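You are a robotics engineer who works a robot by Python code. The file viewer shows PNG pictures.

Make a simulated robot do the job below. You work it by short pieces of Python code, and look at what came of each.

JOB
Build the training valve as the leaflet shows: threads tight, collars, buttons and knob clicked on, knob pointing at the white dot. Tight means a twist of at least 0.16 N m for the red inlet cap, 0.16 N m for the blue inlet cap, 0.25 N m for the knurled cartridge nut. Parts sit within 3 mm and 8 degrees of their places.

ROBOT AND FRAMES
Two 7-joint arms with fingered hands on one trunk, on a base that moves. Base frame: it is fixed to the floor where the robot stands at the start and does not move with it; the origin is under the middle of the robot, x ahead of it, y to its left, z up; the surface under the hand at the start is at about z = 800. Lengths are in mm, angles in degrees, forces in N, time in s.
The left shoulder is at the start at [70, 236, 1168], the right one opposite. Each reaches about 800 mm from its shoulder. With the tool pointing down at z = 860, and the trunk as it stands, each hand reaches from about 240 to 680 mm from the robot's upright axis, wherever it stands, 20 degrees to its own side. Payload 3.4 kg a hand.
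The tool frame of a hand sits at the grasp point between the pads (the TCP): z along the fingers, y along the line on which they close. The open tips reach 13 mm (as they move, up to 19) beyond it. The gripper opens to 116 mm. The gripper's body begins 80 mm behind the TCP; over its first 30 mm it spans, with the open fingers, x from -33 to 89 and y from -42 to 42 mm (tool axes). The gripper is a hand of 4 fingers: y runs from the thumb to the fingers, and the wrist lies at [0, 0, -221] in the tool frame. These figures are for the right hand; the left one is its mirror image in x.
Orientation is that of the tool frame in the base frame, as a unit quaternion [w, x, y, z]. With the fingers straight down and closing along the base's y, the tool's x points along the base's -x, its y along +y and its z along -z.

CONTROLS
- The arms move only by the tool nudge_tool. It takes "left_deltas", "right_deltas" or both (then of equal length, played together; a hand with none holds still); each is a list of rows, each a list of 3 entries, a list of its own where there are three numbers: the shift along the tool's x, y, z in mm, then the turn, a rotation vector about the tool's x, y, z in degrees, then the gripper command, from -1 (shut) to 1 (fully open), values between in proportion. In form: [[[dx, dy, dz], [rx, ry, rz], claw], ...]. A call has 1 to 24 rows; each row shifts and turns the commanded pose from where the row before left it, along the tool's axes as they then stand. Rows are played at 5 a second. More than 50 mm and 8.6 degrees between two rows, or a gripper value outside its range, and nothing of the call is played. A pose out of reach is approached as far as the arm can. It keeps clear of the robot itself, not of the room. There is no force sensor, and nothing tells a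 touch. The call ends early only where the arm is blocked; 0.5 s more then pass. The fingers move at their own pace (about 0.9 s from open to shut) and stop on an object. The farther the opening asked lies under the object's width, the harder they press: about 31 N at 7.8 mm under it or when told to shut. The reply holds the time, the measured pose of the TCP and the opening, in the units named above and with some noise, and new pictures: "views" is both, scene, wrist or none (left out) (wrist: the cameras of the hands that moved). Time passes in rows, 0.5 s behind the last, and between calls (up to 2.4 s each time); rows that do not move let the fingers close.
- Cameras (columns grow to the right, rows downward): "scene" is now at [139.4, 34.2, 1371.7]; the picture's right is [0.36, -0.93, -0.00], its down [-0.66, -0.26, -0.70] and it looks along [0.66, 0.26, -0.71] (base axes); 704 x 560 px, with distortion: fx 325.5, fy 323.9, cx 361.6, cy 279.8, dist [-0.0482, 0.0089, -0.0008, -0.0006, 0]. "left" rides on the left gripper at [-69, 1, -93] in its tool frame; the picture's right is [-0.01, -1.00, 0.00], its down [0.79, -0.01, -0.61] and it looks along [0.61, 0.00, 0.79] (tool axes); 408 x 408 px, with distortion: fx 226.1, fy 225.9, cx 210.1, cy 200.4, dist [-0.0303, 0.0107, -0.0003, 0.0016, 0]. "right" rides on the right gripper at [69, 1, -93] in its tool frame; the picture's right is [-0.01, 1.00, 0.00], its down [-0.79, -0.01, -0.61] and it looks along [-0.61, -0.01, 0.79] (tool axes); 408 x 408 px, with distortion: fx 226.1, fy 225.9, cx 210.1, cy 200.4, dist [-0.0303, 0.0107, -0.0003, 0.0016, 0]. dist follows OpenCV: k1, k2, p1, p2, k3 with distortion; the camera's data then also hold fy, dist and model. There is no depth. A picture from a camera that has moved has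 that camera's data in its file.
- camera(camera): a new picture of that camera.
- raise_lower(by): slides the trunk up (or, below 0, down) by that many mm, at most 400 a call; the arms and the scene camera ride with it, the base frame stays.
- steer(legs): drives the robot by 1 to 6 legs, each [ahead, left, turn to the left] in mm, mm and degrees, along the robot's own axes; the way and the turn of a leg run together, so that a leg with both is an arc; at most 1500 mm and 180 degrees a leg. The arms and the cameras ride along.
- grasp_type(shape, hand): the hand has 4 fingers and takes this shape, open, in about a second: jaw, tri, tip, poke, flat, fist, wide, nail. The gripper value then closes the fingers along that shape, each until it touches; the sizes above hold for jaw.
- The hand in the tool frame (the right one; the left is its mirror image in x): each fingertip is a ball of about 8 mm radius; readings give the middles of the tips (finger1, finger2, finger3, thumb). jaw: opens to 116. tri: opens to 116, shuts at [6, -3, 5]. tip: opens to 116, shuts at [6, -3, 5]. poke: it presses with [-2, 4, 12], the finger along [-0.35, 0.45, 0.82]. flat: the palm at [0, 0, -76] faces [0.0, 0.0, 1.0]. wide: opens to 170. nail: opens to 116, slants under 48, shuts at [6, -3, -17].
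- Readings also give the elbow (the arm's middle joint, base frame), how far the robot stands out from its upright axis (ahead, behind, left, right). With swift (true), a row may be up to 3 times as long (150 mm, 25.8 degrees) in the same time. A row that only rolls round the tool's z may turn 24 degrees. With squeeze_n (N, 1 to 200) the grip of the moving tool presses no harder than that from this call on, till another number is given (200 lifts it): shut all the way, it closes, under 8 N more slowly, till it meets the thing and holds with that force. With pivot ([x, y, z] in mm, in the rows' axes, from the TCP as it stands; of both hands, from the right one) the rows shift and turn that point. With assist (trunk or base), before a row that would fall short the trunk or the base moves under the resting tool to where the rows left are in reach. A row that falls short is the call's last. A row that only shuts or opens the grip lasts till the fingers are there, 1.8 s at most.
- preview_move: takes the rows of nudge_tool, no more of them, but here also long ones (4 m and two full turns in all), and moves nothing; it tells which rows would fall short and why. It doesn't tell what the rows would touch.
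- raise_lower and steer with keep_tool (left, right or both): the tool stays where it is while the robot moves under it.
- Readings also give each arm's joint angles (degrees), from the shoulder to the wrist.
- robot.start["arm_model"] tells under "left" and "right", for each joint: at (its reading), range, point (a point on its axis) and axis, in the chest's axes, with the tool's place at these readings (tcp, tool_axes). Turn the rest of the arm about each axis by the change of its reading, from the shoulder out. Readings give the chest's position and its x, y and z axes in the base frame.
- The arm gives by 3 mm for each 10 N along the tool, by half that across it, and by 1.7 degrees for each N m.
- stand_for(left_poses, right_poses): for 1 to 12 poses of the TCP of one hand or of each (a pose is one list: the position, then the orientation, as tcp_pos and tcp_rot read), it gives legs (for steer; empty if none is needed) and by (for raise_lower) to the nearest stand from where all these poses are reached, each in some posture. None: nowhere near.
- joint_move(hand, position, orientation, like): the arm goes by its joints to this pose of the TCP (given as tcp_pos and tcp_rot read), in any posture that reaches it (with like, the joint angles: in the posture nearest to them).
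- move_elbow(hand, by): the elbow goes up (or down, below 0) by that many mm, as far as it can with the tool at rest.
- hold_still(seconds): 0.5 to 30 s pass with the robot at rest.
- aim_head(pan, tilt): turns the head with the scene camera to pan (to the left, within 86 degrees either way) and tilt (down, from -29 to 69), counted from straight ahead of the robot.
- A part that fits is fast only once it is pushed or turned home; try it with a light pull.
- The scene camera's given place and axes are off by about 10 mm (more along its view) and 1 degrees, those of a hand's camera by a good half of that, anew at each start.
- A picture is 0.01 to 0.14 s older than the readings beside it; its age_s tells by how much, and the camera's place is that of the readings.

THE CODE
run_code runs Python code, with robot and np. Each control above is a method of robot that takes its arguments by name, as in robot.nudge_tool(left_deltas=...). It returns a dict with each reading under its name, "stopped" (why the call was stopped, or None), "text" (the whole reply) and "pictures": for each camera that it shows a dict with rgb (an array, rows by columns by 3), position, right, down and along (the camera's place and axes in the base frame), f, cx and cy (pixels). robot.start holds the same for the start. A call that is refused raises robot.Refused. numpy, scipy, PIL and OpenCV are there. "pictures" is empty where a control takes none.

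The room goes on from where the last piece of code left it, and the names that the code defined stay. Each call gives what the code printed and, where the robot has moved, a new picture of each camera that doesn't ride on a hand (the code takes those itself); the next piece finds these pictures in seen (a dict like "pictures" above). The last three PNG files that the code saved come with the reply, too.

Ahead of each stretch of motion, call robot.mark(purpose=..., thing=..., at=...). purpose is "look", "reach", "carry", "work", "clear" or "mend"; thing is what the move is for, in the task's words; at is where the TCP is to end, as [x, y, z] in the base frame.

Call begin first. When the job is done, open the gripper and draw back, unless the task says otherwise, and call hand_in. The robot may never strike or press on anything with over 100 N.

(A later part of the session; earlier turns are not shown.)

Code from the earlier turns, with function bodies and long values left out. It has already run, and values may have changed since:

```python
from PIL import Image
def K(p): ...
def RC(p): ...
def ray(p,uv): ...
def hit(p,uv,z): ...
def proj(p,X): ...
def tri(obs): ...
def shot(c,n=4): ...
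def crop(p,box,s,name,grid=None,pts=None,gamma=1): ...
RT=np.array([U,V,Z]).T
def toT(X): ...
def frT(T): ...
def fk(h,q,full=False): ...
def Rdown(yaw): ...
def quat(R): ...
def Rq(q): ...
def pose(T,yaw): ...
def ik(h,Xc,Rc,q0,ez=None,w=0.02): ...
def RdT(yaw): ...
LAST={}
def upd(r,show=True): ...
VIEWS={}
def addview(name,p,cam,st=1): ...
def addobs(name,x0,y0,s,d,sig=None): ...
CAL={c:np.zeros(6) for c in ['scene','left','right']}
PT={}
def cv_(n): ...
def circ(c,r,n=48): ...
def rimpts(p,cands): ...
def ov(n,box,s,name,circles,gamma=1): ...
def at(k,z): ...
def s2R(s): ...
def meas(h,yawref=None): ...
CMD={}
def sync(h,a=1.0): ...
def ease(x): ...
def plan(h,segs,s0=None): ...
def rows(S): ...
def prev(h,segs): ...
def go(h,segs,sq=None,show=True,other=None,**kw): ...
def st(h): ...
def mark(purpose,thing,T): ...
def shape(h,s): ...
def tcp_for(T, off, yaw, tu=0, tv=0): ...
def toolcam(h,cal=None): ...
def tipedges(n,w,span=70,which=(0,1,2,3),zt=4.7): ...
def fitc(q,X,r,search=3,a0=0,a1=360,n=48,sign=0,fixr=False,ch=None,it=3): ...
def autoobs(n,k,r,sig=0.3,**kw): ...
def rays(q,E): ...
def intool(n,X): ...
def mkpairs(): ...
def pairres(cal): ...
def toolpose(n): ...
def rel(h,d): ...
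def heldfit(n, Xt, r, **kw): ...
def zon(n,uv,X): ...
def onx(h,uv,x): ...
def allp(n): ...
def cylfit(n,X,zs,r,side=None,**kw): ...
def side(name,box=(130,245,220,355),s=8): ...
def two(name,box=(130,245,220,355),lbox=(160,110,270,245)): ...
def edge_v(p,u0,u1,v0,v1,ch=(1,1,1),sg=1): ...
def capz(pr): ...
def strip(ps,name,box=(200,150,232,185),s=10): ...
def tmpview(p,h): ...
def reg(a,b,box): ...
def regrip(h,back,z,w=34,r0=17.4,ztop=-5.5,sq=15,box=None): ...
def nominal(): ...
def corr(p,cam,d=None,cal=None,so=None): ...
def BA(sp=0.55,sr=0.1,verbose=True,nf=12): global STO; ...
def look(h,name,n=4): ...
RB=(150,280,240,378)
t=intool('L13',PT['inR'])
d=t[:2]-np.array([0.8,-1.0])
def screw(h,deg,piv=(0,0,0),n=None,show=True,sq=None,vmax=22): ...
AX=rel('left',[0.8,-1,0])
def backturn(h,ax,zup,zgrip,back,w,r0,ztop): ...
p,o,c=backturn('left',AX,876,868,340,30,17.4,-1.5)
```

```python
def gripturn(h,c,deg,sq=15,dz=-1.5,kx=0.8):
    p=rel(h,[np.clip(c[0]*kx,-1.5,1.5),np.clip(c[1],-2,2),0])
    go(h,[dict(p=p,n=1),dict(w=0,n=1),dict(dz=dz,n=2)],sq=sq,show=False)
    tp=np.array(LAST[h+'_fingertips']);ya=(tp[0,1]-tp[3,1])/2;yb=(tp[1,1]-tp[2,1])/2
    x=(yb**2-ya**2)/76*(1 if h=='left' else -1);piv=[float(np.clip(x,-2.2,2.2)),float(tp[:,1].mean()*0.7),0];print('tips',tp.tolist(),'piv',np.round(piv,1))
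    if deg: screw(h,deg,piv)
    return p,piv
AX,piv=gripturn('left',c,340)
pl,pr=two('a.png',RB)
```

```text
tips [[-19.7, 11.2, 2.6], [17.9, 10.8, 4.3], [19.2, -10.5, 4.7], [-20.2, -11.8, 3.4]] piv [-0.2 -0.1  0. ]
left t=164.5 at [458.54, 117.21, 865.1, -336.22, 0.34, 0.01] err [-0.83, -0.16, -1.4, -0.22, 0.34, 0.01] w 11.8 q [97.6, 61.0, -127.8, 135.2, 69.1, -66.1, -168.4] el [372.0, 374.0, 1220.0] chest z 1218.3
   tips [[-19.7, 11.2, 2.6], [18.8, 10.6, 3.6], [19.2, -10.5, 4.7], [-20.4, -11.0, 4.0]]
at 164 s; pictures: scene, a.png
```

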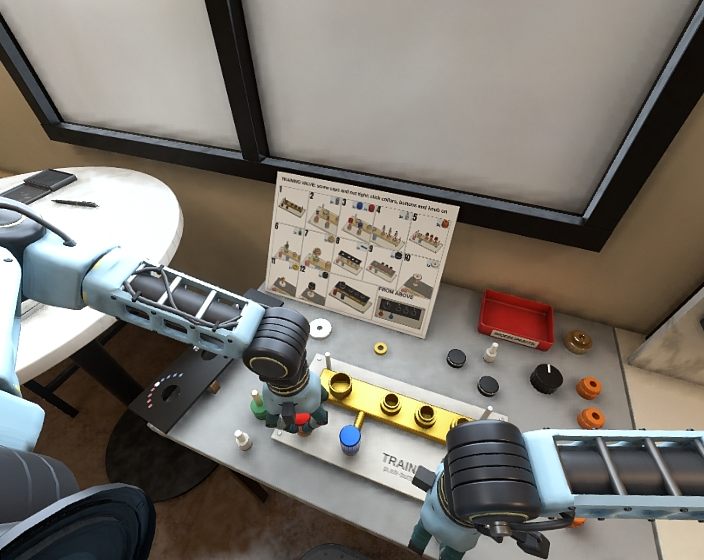

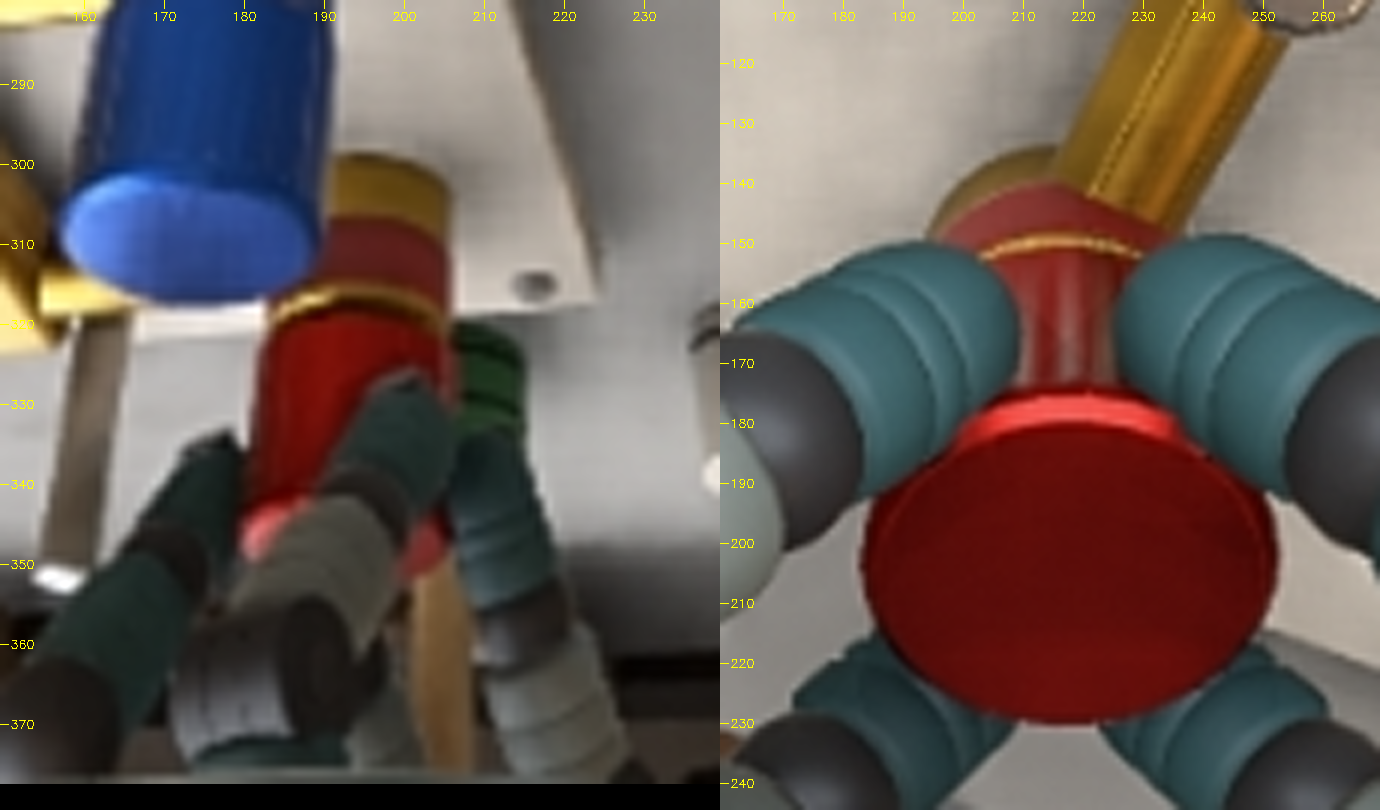

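```python
def dragged(h):
    tp=np.array(LAST[h+'_fingertips']);lag=meas(h)[3]-CMD[h][3]
    return lag>0.7 or abs((tp[0,1]+tp[3,1])-(tp[1,1]+tp[2,1]))>10
for zg in (866.3,864.9):
    mark('work','red inlet cap',[AX[0],AX[1],zg])
    p,o,c=backturn('left',AX,875,zg,340,30,17.4,-1.5)
    AX,piv=gripturn('left',c,340)
    if dragged('left'): print('dragged');break
pl,pr=two('a.png',RB)
```

```text
open [ 0.1 -1.3 -1.5] 17.43 0.1 by size [-0.  -1.3 -1.6]
tips [[-19.5, 12.9, 4.4], [19.3, 12.2, 3.2], [19.4, -13.5, 4.8], [-18.8, -12.0, 3.6]] piv [ 0.1 -0.1  0. ]
left t=177.1 at [457.87, 117.15, 863.6, -336.17, -0.0, 0.23] err [-1.59, 0.96, -1.2, -0.17, -0.0, 0.23] w 11.9 q [96.9, 61.1, -127.3, 134.7, 69.4, -65.9, -168.9] el [368.0, 376.0, 1219.0] chest z 1218.8
   tips [[-19.5, 12.9, 4.4], [18.8, 11.2, 2.5], [19.4, -12.2, 3.8], [-19.4, -11.2, 3.4]]
open [ 0.6  0.7 -1.5] 17.46 0.13 by size [ 0.4  0.8 -1.8]
tips [[-19.2, 11.1, 5.7], [18.8, 12.1, 3.3], [18.7, -10.8, 5.2], [-19.0, -11.7, 2.4]] piv [0.  0.1 0. ]
left t=190.3 at [458.32, 116.65, 862.5, -336.17, -0.0, 0.11] err [-0.84, -0.26, -0.9, -0.17, -0.0, 0.11] w 8.0 q [97.2, 61.5, -127.0, 135.1, 69.7, -66.4, -169.0] el [368.0, 377.0, 1216.0] chest z 1214.4
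   tips [[-19.2, 11.1, 5.7], [18.6, 10.5, 4.1], [19.8, -11.6, 6.3], [-18.6, -12.1, 4.2]]
at 190 s; pictures: scene, a.png
```

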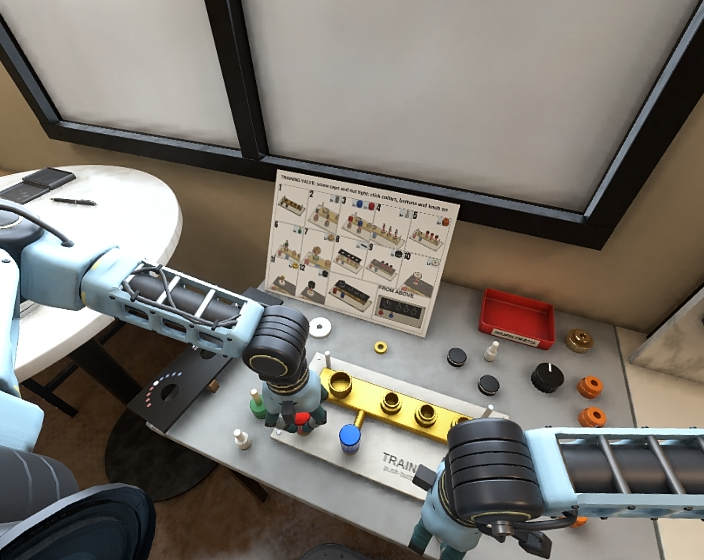

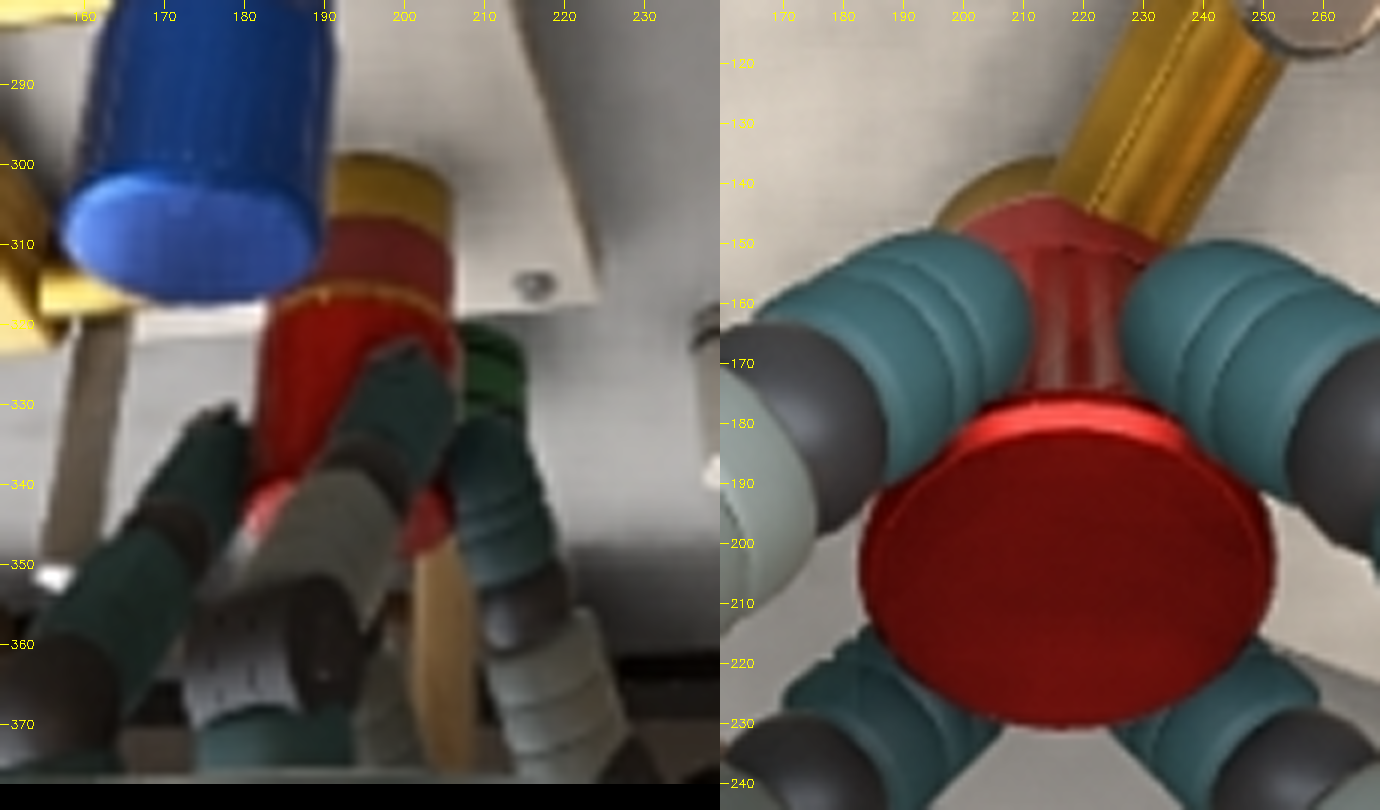

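```python
mark('work','red inlet cap',[AX[0],AX[1],863.8])
p,o,c=backturn('left',AX,875,863.8,340,30,17.4,-1.5)
AX,piv=gripturn('left',c,200,dz=-1.2)
tot=200
while not dragged('left') and tot<335:
    d=min(28,340-tot);screw('left',d,piv,n=3);tot+=d
print(tot)
pl,pr=two('a.png',RB)
```

```text
open [ 0.1 -0.1 -1.5] 17.54 0.14 by size [-0.4 -0.1 -2.2]
tips [[-19.0, 12.9, 2.9], [18.4, 13.0, 2.7], [20.0, -13.2, 4.3], [-18.8, -10.7, 2.9]] piv [0.4 0.4 0. ]
left t=202.2 at [457.95, 116.25, 861.4, -196.31, 0.07, -0.15] err [-0.74, -1.34, -1.2, -0.31, 0.07, -0.15] w 13.6 q [88.6, 63.9, -118.8, 135.1, 67.0, -69.7, -30.4] el [363.0, 381.0, 1199.0] chest z 1217.4
   tips [[-19.0, 12.9, 2.9], [18.4, 13.0, 2.7], [20.0, -13.2, 4.3], [-20.3, -9.9, 3.1]]
left t=203.5 at [457.95, 116.25, 861.3, -224.31, -0.32, -0.07] err [-0.99, -1.43, -1.3, -0.31, -0.32, -0.07] w 13.5 q [89.6, 63.9, -119.9, 135.0, 67.4, -69.0, -58.7] el [362.0, 382.0, 1202.0] chest z 1217.4
   tips [[-19.0, 12.9, 2.9], [18.4, 13.0, 2.7], [20.0, -13.2, 4.3], [-20.3, -9.9, 3.1]]
left t=204.8 at [457.32, 115.75, 860.4, -251.66, -0.16, 0.17] err [-1.88, -1.91, -2.2, 0.34, -0.16, 0.17] w 11.4 q [92.3, 62.9, -122.8, 134.9, 68.0, -67.8, -85.4] el [365.0, 380.0, 1206.0] chest z 1217.3
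   tips [[-19.2, 11.1, 2.7], [19.0, 9.2, 3.1], [20.0, -13.2, 4.3], [-21.3, -6.6, 0.8]]
left t=205.9 at [456.19, 115.33, 859.6, -279.01, -0.33, 0.34] err [-3.23, -2.17, -3.0, 0.99, -0.33, 0.34] w 7.6 q [94.6, 61.8, -125.8, 134.5, 68.6, -66.0, -112.4] el [366.0, 377.0, 1217.0] chest z 1217.8
   tips [[-19.5, 13.3, 4.4], [19.0, 1.7, 0.6], [19.7, -10.3, 2.8], [-23.1, -0.8, -0.9]]
284
at 206 s; pictures: scene, a.png
```

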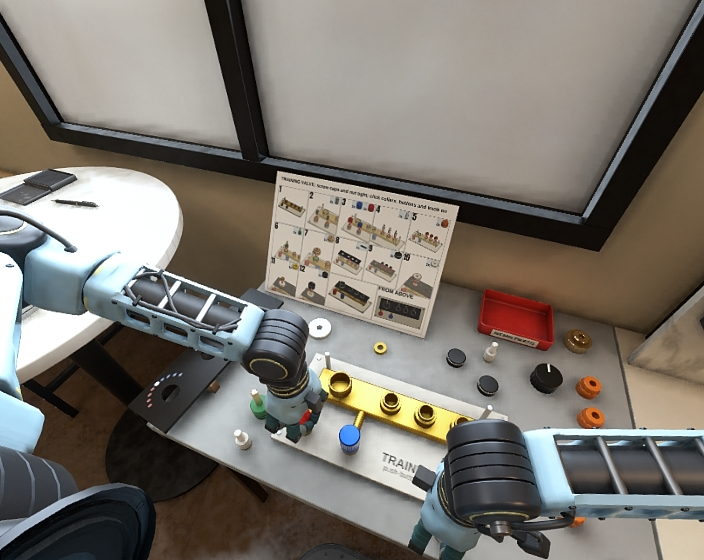

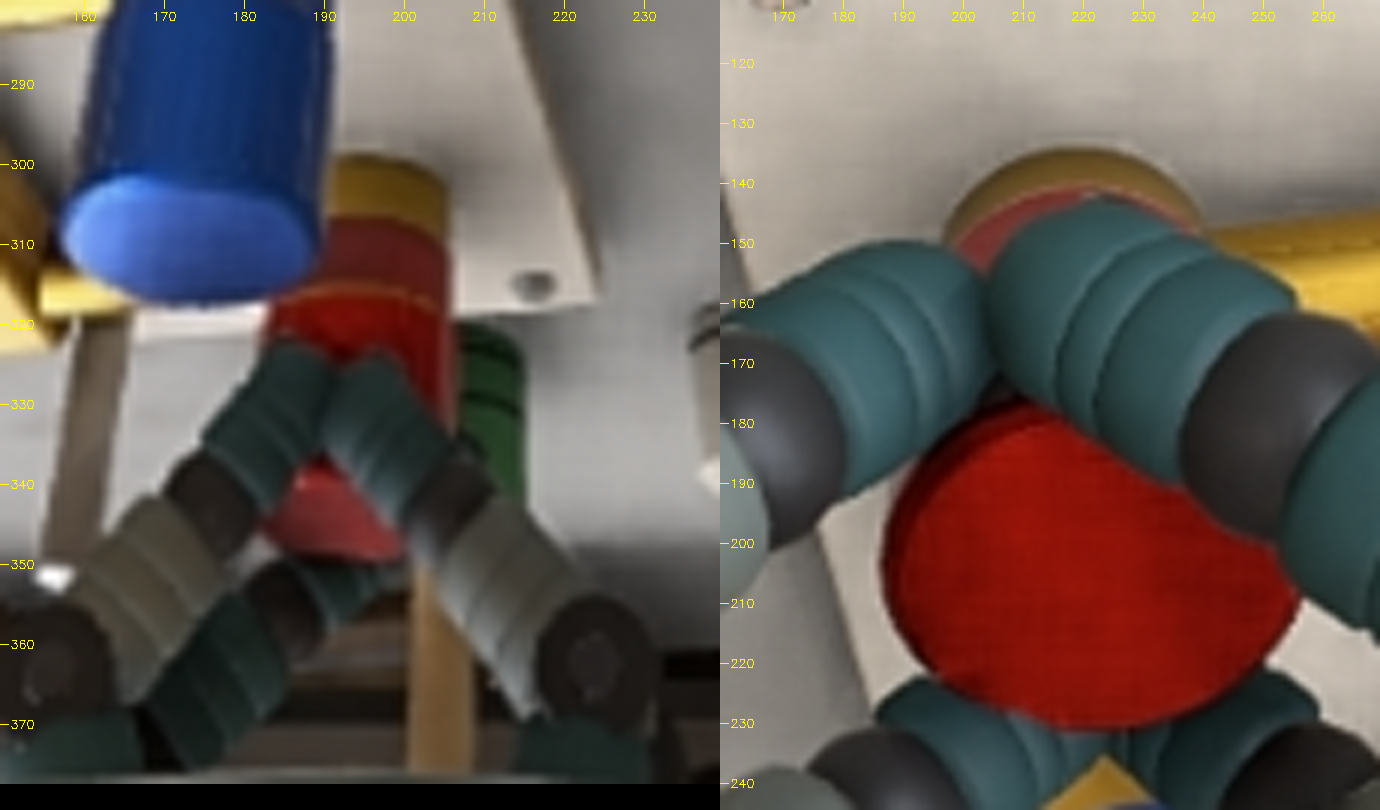

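```python
mark('clear','red inlet cap',[AX[0],AX[1],890])
r=go('left',[dict(w=26,n=1),dict(z=890,n=4)])
R9=look('right','R9');o=autoobs('R9','white2',5.7,search=3)
addobs('R9',0,0,1,{})
print(intool('R9',o['c']),intool('R7',PT['white2']))
ob=fitc('R9',at('white2',831),10.3,search=3,a0=260-120,a1=260+120);print(ob['T'],ob['r'],ob['res'])
crop(R9,(180,80,240,150),12,'a.png',10,pts=np.r_[o['E'],ob['E'],proj(cv_('R9'),circ(at('white2',801),10.3))])
pl,pr=two('b.png',RB)
w=toT(PT['white1']);pl_=tcp_for([w[0],w[1],883],[-19,0,5],-215);print(pl_)
sl=[dict(u=pl_[0],n=7),dict(v=pl_[1],z=pl_[2],n=9,ov=5),dict(yaw=-215,w=26,n=11,ov=11,lin=True)]
for s in plan('left',sl): print(s)
prev('left',sl)
```

```text
left t=208.1 at [458.44, 117.78, 889.4, -280.07, -0.1, -0.06] err [-0.98, 0.28, -0.6, -0.07, -0.1, -0.06] w 26.5 q [98.4, 64.5, -123.3, 137.6, 72.8, -70.0, -114.7] el [357.0, 384.0, 1222.0] chest z 1217.0
   tips [[-19.2, 21.1, 4.5], [19.1, 22.3, 4.2], [19.8, -20.3, 5.0], [-17.3, -20.7, 5.3]]
R9 white2 T [389.42, -150.76, 857.81] r 5.45 res 0.16 was [ 389.4 -151.2  857.8]
[18.7  0.6 35.4] [18.8  0.1 35.2]
[ 389.2 -151.3  831. ] 10.711274785242258 0.1447185047955325
[413.4 191.4 888. ]
[ 459.4  117.5  890.  -280.     0.     0.    26. ]
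[ 457.1  117.5  890.  -274.1    0.     0.    26. ]
[ 450.8  117.5  890.  -268.2    0.     0.    26. ]
[ 441.5  119.7  889.9 -262.3    0.     0.    26. ]
[ 431.3  126.1  889.8 -256.4    0.     0.    26. ]
[ 422.1  136.   889.5 -250.5    0.     0.    26. ]
[ 415.7  148.1  889.2 -244.5    0.     0.    26. ]
[ 413.4  160.9  888.8 -238.6    0.     0.    26. ]
[ 413.4  173.   888.5 -232.7    0.     0.    26. ]
[ 413.4  182.8  888.2 -226.8    0.     0.    26. ]
[ 413.4  189.2  888.1 -220.9    0.     0.    26. ]
[ 413.4  191.4  888.  -215.     0.     0.    26. ]
11 rows; max 13.7 5.9
left hand would fall short: row 5, 6 (row 5: joint 4 at its end (1 is at the shoulder); short by 6.0 mm and 2.0 degrees; the last pose is in reach with the trunk moved by 50.0 mm; with assist the robot looks for a place from which the rows are in reach)
left fingertips at the last pose, as now bent (base frame): [[292.0, 313.0, 883.0], [328.0, 303.0, 884.0], [339.0, 344.0, 883.0], [303.0, 353.0, 883.0]]
at 208 s; pictures: scene, a.png, b.png
```

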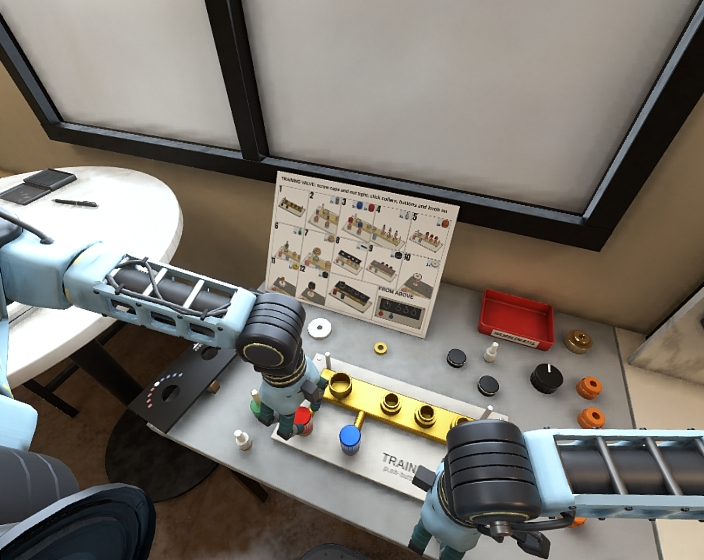

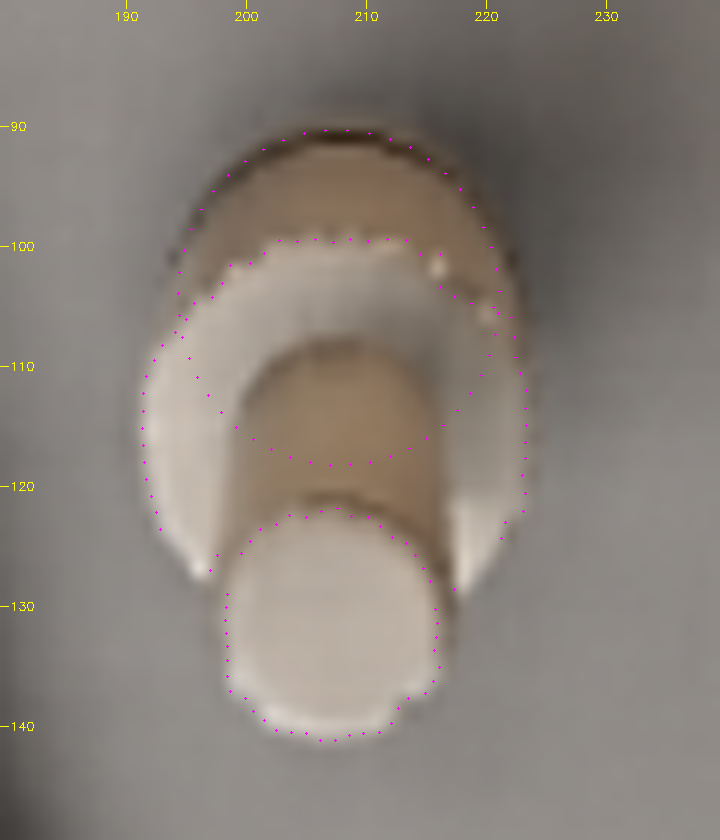

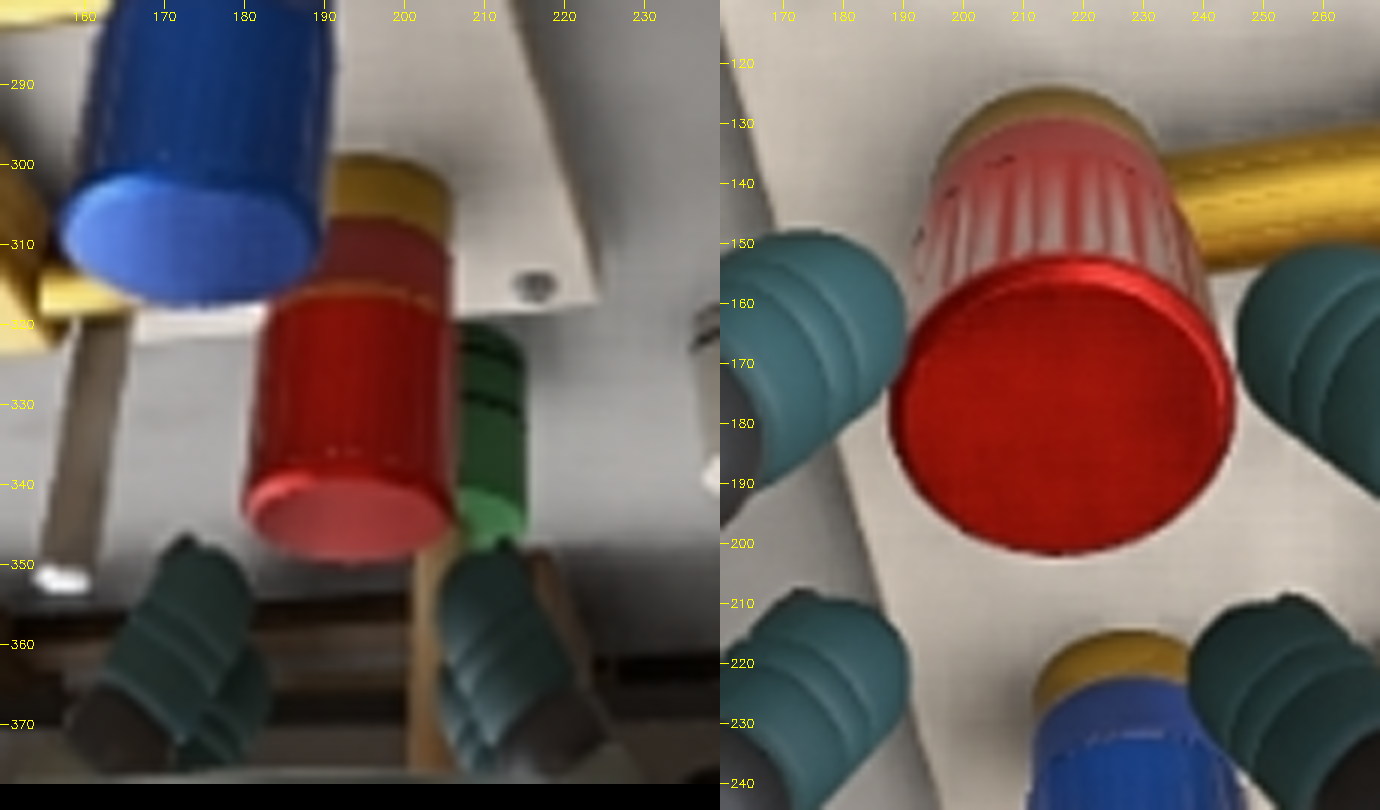

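```python
mark('reach','white push cartridge',pl_)
r=upd(robot.raise_lower(by=45,keep_tool='right'))
CMD['left'][2]+=45
for h in ['left','right']: st(h)
sl=[dict(u=pl_[0],v=pl_[1],n=10),dict(z=pl_[2],n=7,ov=6),dict(yaw=-215,w=26,n=11,ov=11,lin=True)]
prev('left',sl)
```

```text
left T [458.  118.2 934.5] yaw 79.9 zax [0.001, -0.002, -1.0] w 26.5 q [98.2, 64.4, -123.8, 137.4, 72.3, -69.6, -114.6] el [ 358.  381. 1270.]
right T [ 393.5 -131.4  892.6] yaw 80.1 zax [-0.004, -0.005, -1.0] w 37.6 q [69.6, 27.2, -106.3, 129.0, -120.4, 82.8, 116.2] el [ 452. -425. 1166.]
t 209.4 stopped None chest [ 147.8  -86.6 1265. ]
left t=209.4 at [457.95, 118.19, 934.5, -280.07, -0.1, -0.06] err [-1.47, 0.69, -0.5, -0.07, -0.1, -0.06] w 26.5 q [98.2, 64.4, -123.8, 137.4, 72.3, -69.6, -114.6] el [358.0, 381.0, 1270.0] chest z 1265.0
   tips [[-19.2, 21.1, 4.5], [19.1, 22.3, 4.2], [19.8, -20.3, 5.0], [-17.3, -20.7, 5.3]]
right t=209.4 at [393.48, -131.37, 892.6, 80.1, -0.27, 0.24] err [1.57, 1.07, -0.4, 0.1, -0.27, 0.24] w 37.6 q [69.6, 27.2, -106.3, 129.0, -120.4, 82.8, 116.2] el [452.0, -425.0, 1166.0] chest z 1265.0
   tips [[19.6, 28.5, 5.2], [-19.0, 28.4, 4.4], [-19.0, -27.9, 5.3], [19.0, -27.3, 5.1]]
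11 rows; max 15.4 5.9
every row is in reach
left fingertips at the last pose, as now bent (base frame): [[291.0, 313.0, 883.0], [328.0, 303.0, 884.0], [338.0, 345.0, 883.0], [302.0, 354.0, 883.0]]
at 209 s; pictures: scene
```

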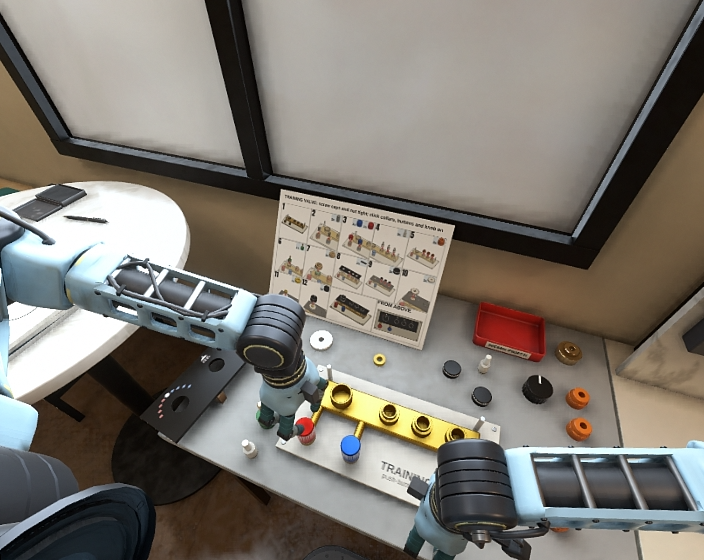

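```python
R10=look('right','R10');o=autoobs('R10','white2',5.6,search=3);t=intool('R10',o['c']);print(t)
pr_=rel('right',[t[0]-19,t[1],t[2]+4.3])
mark('reach','white push cartridges',pr_)
r=go('right',[dict(u=pr_[0],v=pr_[1],w=22,n=4),dict(z=pr_[2],n=8,ov=2)],other=sl)
L14=look('left','L14');o=autoobs('L14','white1',5.6,search=4);tl=intool('L14',o['c']);print(tl)
R11=look('right','R11');o2=heldfit('R11',[19,0,-4.3],5.6,search=4);print(o2['t'],o2['r'])
def pair(name,A,B): 
    H=max(A.shape[0],B.shape[0]);pad=lambda x:np.pad(x,((0,H-x.shape[0]),(0,0),(0,0)));Image.fromarray(np.hstack([pad(A),pad(B)])).save(name)
pair('a.png',crop(L14,(165,80,270,200),6,None,10,pts=o['E']),crop(R11,(155,80,260,200),6,None,10,pts=o2['E']))
```

```text
R10 white2 T [390.19, -149.77, 857.81] r 5.52 res 0.12 was [ 389.4 -151.2  857.8]
[19.2  0.2 35.9]
right t=212.2 at [391.25, -131.57, 853.1, 80.1, -0.31, 0.09] err [-0.4, 1.0, 0.33, 0.1, -0.31, 0.09] w 20.7 q [66.1, 26.5, -109.6, 124.6, -125.3, 79.4, 115.0] el [447.0, -423.0, 1148.0] chest z 1260.6
   tips [[19.3, 19.2, 4.4], [-19.0, 19.0, 4.9], [-18.2, -19.2, 5.8], [19.9, -19.1, 4.8]]
left t=212.2 at [413.05, 191.46, 887.5, -215.13, -0.3, 0.16] err [-0.36, 0.02, -0.5, -0.13, -0.3, 0.16] w 26.5 q [88.5, 86.3, -126.6, 140.5, 58.8, -66.8, -64.1] el [257.0, 420.0, 1243.0] chest z 1260.6
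   tips [[-19.2, 21.1, 4.5], [19.0, 20.2, 3.6], [19.8, -20.3, 5.0], [-17.3, -20.7, 5.3]]
L14 white1 T [398.12, 202.05, 857.86] r 5.48 res 0.11 was [397.8 202.3 857.9]
[-19.    0.4  29.7]
[19.2 -0.4 -4.3] 5.514355123734933
at 212 s; pictures: scene, a.png
```

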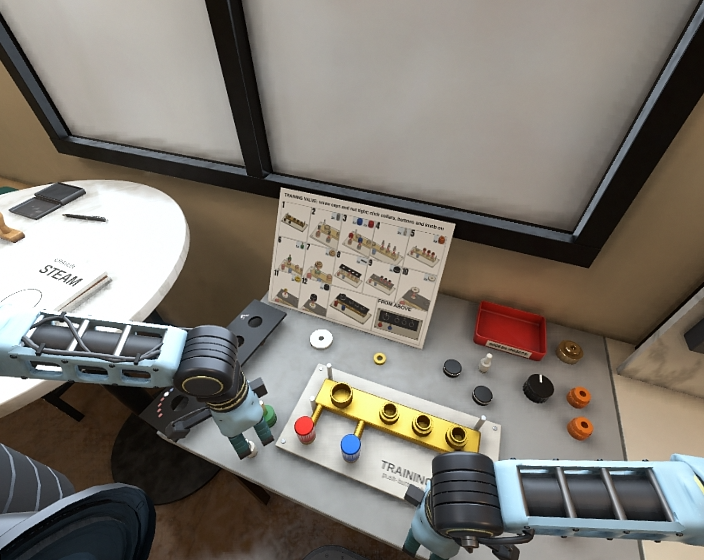

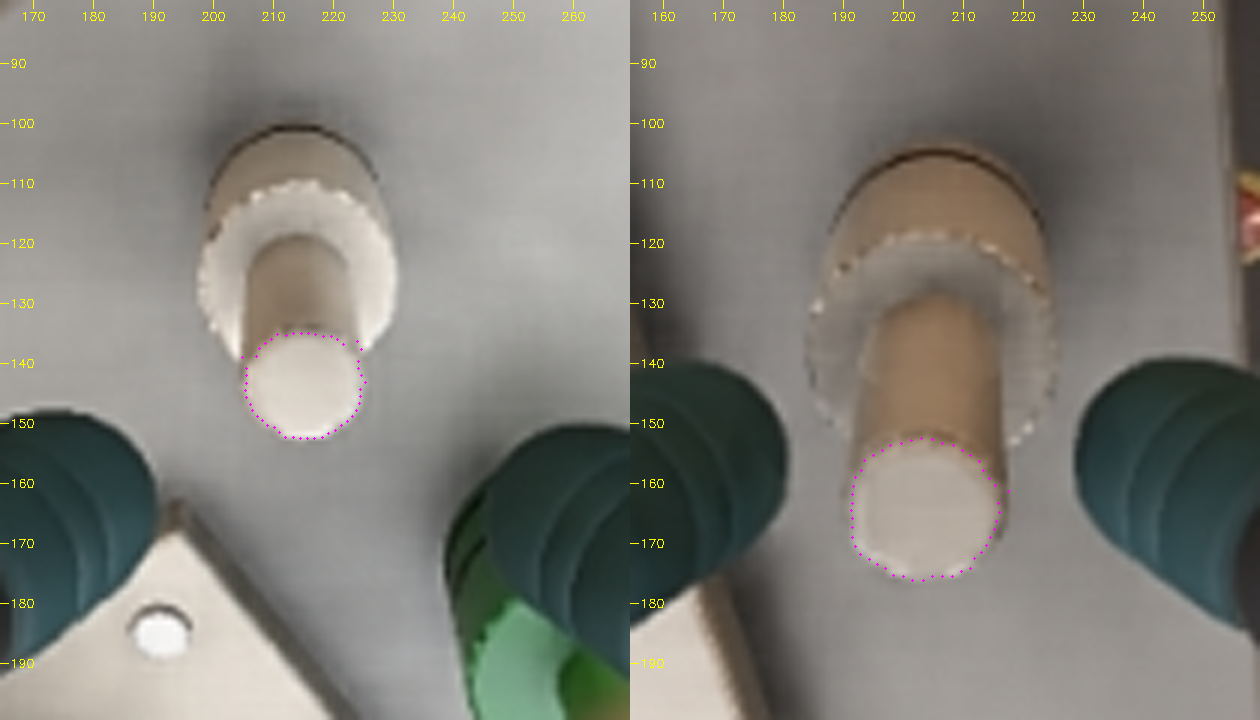

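```python
X=rel('left',[tl[0],tl[1],tl[2]]);pl_=tcp_for(X,[-19,0,-4.3],-178);print(pl_)
mark('reach','white push cartridges',pl_)
r=go('left',[dict(u=pl_[0],v=pl_[1],yaw=-178,w=22,n=7),dict(z=pl_[2],n=6,ov=3)],other=[dict(p=rel('right',[0.2,-0.4,0]),n=2)],show=False)
L15=look('left','L15');o=heldfit('L15',[-19,0,-4.3],5.6,search=4);print(o['t'],o['r'])
d=o['t']-np.array([-19,0,-4.3])
assert np.abs(d).max()<2.5
r=go('left',[dict(p=rel('left',[d[0]*.7,d[1],0]),n=1),dict(w=0,n=1),dict(n=2)],other=[dict(n=1),dict(w=0,n=1)],sq=12)
L16=look('left','L16');R12=look('right','R12')
def white_in_hand(n):
    h=VIEWS[n]['cam'];sx=-1 if h=='left' else 1;ca=(0 if h=='left' else 180)-21.35
    a=heldfit(n,[19*sx,0,-4.3],5.6,search=4);b=heldfit(n,[19*sx,0,22.5],10.6,search=4,a0=ca-100,a1=ca+100,fixr=True);c=heldfit(n,[b['t'][0],b['t'][1],47],10.6,search=3,a0=ca-65,a1=ca+65,fixr=True,sign=1)
    print(n,'top',a['t'],round(a['r'],2),'shoulder',b['t'],'ring',c['t']);return a,b,c
A=white_in_hand('L16');B=white_in_hand('R12');white_in_hand('R11');white_in_hand('L15')
pair('a.png',crop(L16,(165,90,270,200),6,None,10,pts=np.concatenate([x['E'] for x in A])),crop(R12,(155,80,260,190),6,None,10,pts=np.concatenate([x['E'] for x in B])))
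```

```text
[416.6 202.7 854. ]
[-20.8  -0.5  -4.3] 5.457837888477276
left t=216.4 at [414.77, 204.1, 854.4, -178.39, -0.34, 0.06] err [-0.55, 0.95, 0.4, -0.39, -0.34, 0.06] w 6.2 q [81.9, 83.9, -125.8, 135.0, 55.4, -61.2, -27.6] el [266.0, 418.0, 1238.0] chest z 1260.6
   tips [[-18.8, 11.2, 4.6], [19.3, 5.4, 4.6], [19.2, -5.0, 3.9], [-18.4, -11.2, 3.7]]
right t=216.4 at [392.66, -131.26, 852.3, 80.1, -0.31, 0.09] err [0.65, 1.58, -0.47, 0.1, -0.31, 0.09] w 2.2 q [66.1, 26.5, -109.6, 124.5, -125.3, 79.4, 114.9] el [447.0, -423.0, 1148.0] chest z 1260.6
   tips [[19.1, 13.6, 5.1], [-18.9, 5.1, 4.3], [-18.8, -5.6, 4.1], [19.3, -10.2, 5.0]]
L16 top [-17.8   0.1  -4.3] 5.51 shoulder [-18.5  -0.6  22.5] ring [-19.3  -0.8  47. ]
R12 top [18.2  1.3 -4.3] 5.6 shoulder [18.7  1.2 22.5] ring [19.6  0.5 47. ]
R11 top [19.1 -0.4 -4.3] 5.52 shoulder [19.9 -0.6 22.5] ring [20.3 -0.4 47. ]
L15 top [-20.8  -0.6  -4.3] 5.45 shoulder [-21.3  -0.5  22.5] ring [-21.5  -0.7  47. ]
at 216 s; pictures: scene, a.png
```

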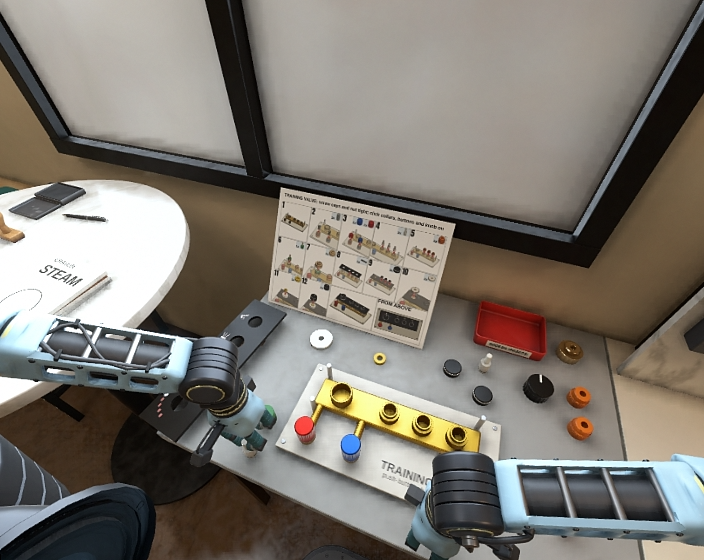

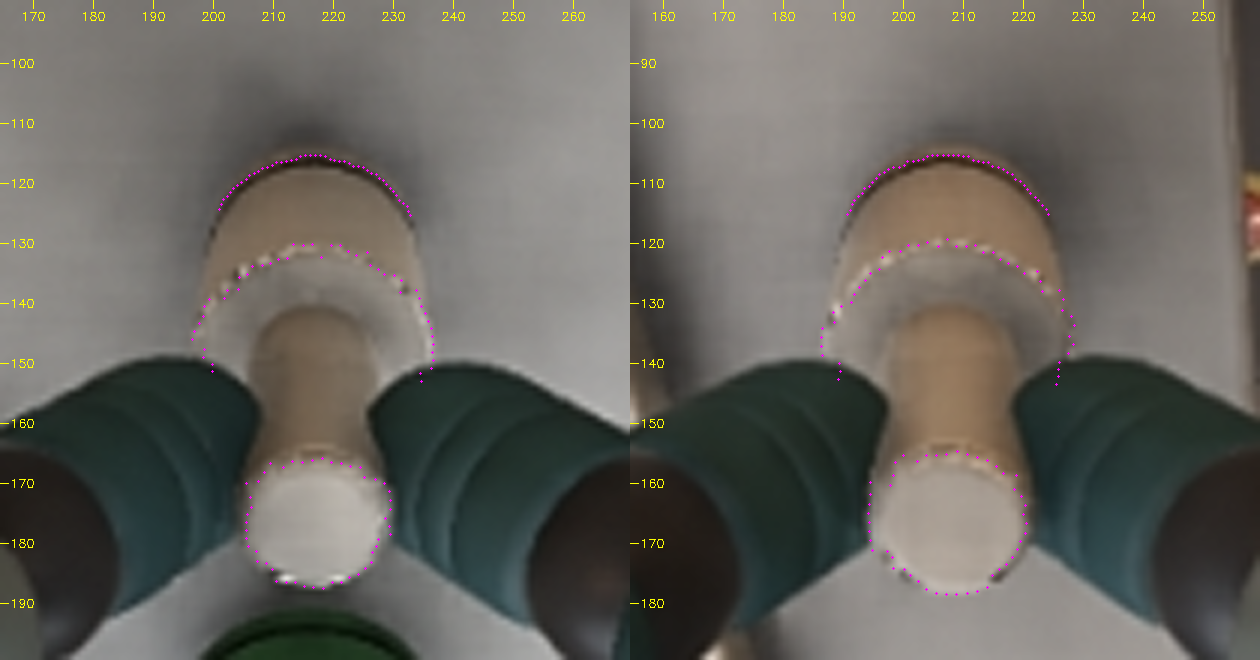

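```python
def W(k,h): return toT(PT[k])-toT(CAL[h][6:])
T=W('p1','left');p=tcp_for([T[0],T[1],866],[-18.6,-0.7,52.7],-178);print(p)
mark('carry','white push cartridge',p)
sg=[dict(z=929,n=6),dict(u=p[0],v=p[1],n=13,ov=3),dict(z=p[2],n=4,ov=3)]
prev('left',sg);r=go('left',sg)
L17=look('left','L17');A=white_in_hand('L17')
pts=np.concatenate([proj(cv_('L17'),circ(PT[k],11.3)) for k in ['p1','p2']]+[allp('L17')])
crop(L17,(0,0,408,408),3,'a.png',20,pts=pts);crop(L17,(165,75,275,195),9,'b.png',10,pts=pts)
```

```text
[565.5 -18.  918.7]
17 rows; max 32.2 0.0
every row is in reach
left fingertips at the last pose, as now bent (base frame): [[519.0, 171.0, 914.0], [552.0, 191.0, 914.0], [548.0, 201.0, 914.0], [511.0, 191.0, 914.0]]
left t=220.5 at [565.0, -18.89, 918.8, -178.51, -0.34, 0.06] err [-0.55, -0.89, 0.1, -0.51, -0.34, 0.06] w 6.2 q [82.7, 30.0, -103.0, 104.0, 79.5, -75.4, -12.0] el [466.0, 259.0, 1223.0] chest z 1260.5
   tips [[-18.8, 11.2, 4.6], [19.3, 5.4, 4.6], [19.2, -5.0, 3.9], [-18.4, -11.2, 3.7]]
L17 top [-18.1  -0.1  -4.3] 5.43 shoulder [-18.4  -0.4  22.5] ring [-19.1  -0.6  47. ]
at 220 s; pictures: scene, a.png, b.png
```

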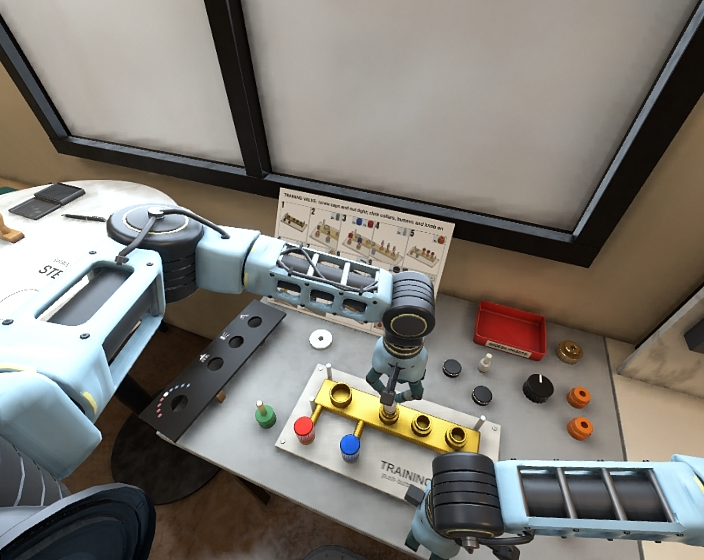

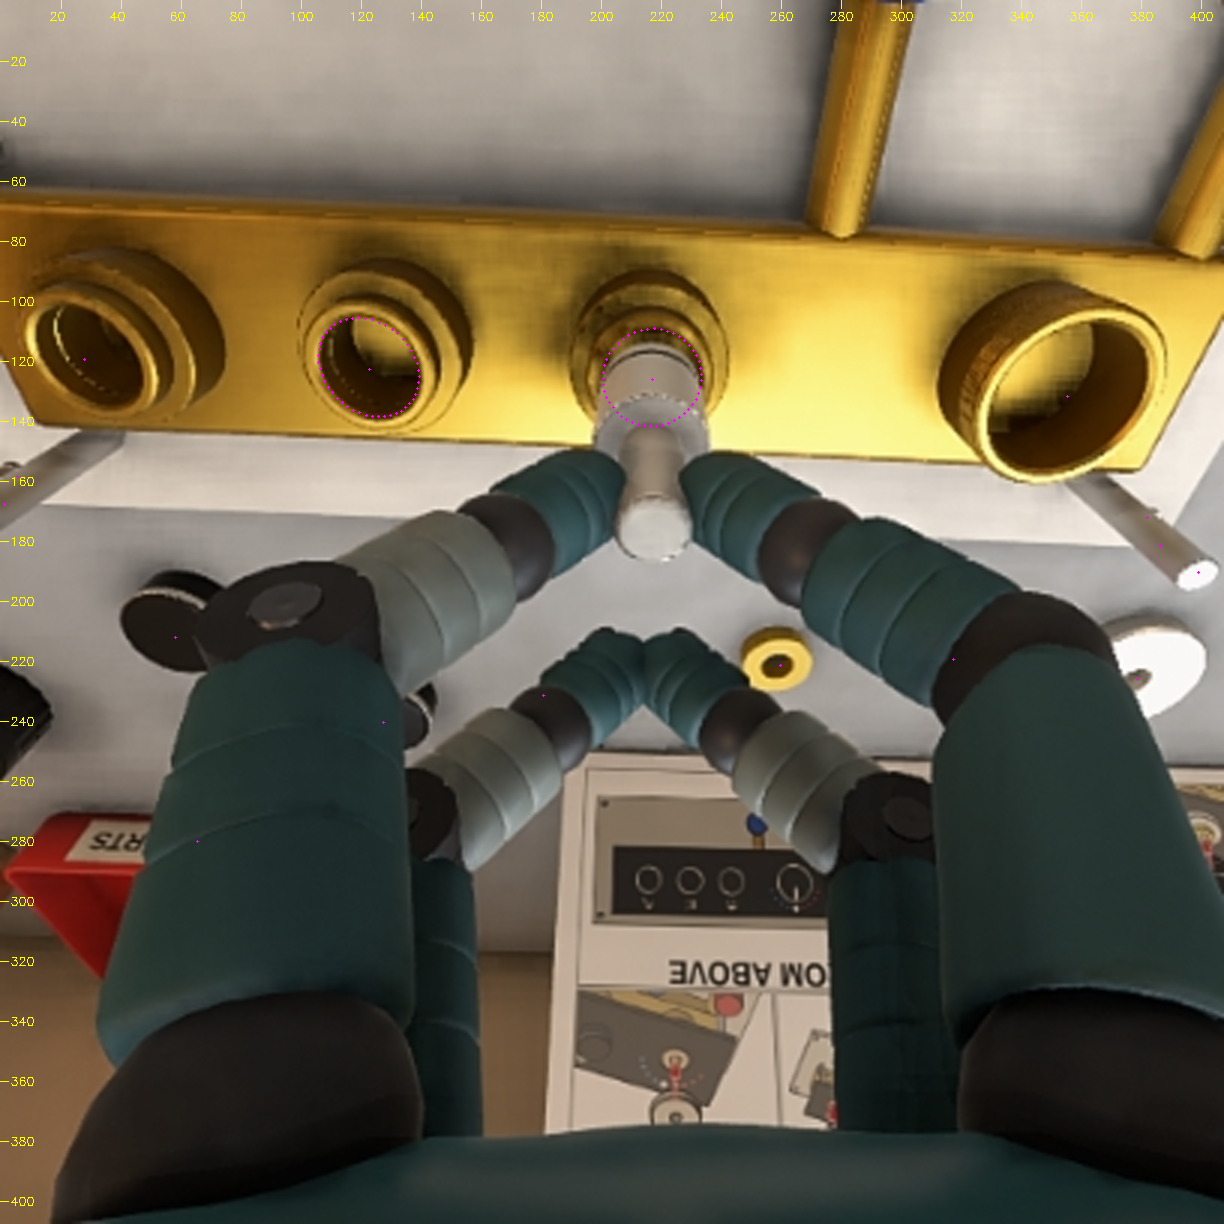

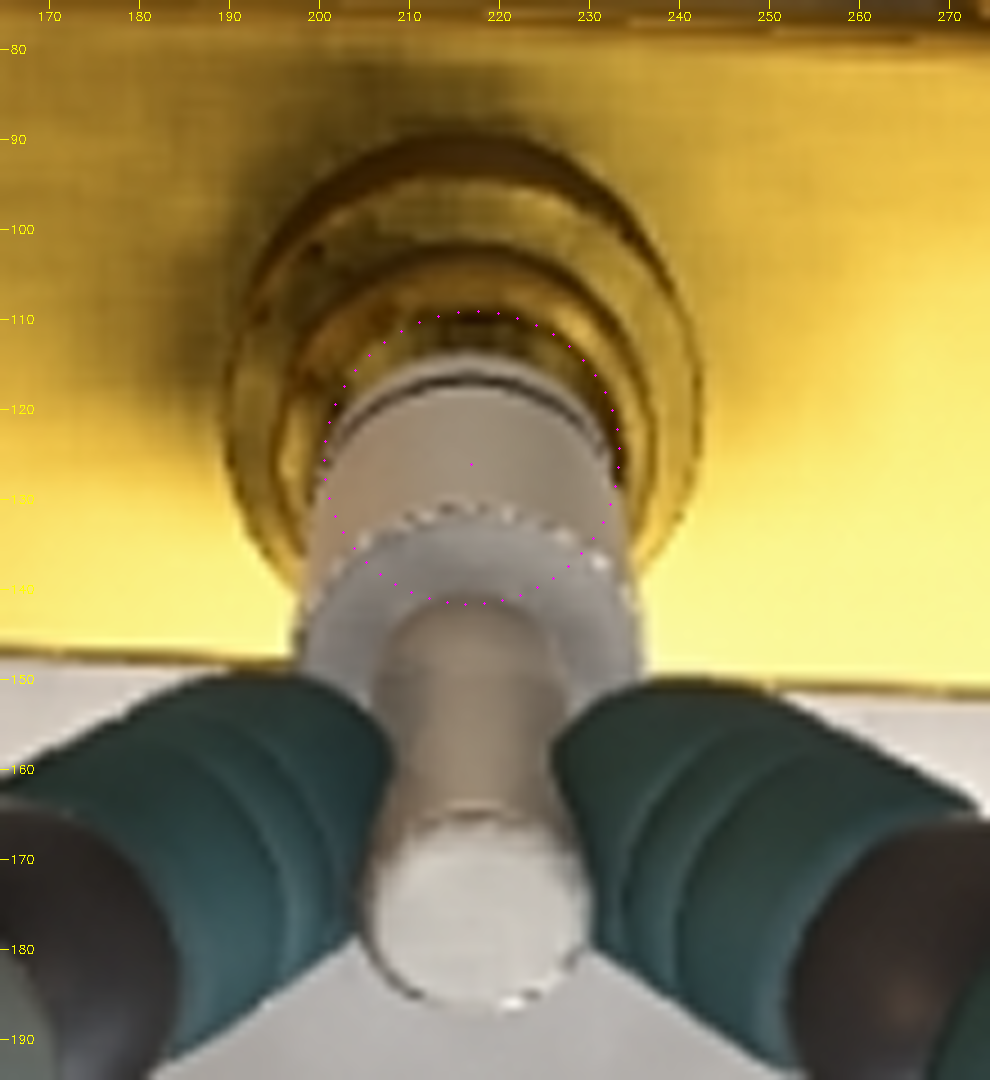

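```python
oi=fitc('L17',PT['p2'],11.5,search=2,sign=1);oo=fitc('L17',PT['p2'],14.3,search=1.5,a0=180-100,a1=180+100,sign=-1);print(oi['T'],oi['r'],oo['T'],oo['r'])
o2=autoobs('L17','p2',11.5,search=2,sign=1);o3=autoobs('L17','p3',11.5,search=2,sign=1,sig=.5);o4=autoobs('L17','big',18,search=2.5,sign=1,sig=.5)
o1=fitc('L17',PT['p1'],oo['r'],search=1.5,a0=180-100,a1=180+100,sign=-1,fixr=True);print(o1['T'])
c1=o1['c']+oi['c']-oo['c'];VIEWS['L17']['obs']['p1']=(*proj(cv_('L17'),c1)[0],0.35)
addobs('L17',0,0,3,dict(pBL=(1197,574),ring=(777,664)),0.5)
BA()
for k in ['p1','p2','p3','big']: print(k,toT(PT[k]))
print(intool('L17',PT['p1']))
pts=np.concatenate([proj(cv_('L17'),circ(at('p2',z),11.3,60)) for z in (845,835,825)])
pair('a.png',crop(L17,(90,80,165,150),9,None,10,pts=pts,gamma=.6),crop(L17,(180,80,255,150),9,None,10,pts=np.r_[o1['E']]))
```

```text
[547.1 -83.  855.5] 11.871232278265223 [547.2 -83.5 855.5] 14.263954200254577
L17 p2 T [547.11, -83.03, 855.51] r 11.87 res 0.26 was [546.9 -83.5 855.5]
L17 p3 T [546.58, -147.11, 855.48] r 11.41 res 0.14 was [ 547.  -148.6  855.5]
L17 big T [548.04, 80.4, 853.8] r 18.49 res 0.30 was [546.7  80.5 853.8]
[546.5 -19.6 855.5]
L14 rms 0.02 vd [-0.05, 0.14, -0.03, 0.01, 0.0, 0.0] {}
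L17 rms 0.31 vd [-0.28, 0.02, 0.34, -0.03, -0.02, 0.07] {}
scene [1.74, 3.57, 2.6, 0.21, 0.66, -0.07] bias T [-0.   0.3 -0.1]
left [-4.26, -1.86, -0.5, 0.29, 0.5, -0.28] bias T [-0.2 -0.7 -0.3]
right [2.64, 0.76, 3.97, -0.09, -0.1, -0.03] bias T [ 0.2 -0.1  0.5]
{0: array([ 0. , -0.1, -0. ])} cost 70.95129771535242
p1 [546.5 -19.  854.9]
p2 [547.1 -83.5 855. ]
p3 [ 546.9 -148.5  854.9]
big [547.   80.3 854.1]
[-18.   -1.1  64. ]
at 220 s; pictures: a.png
```

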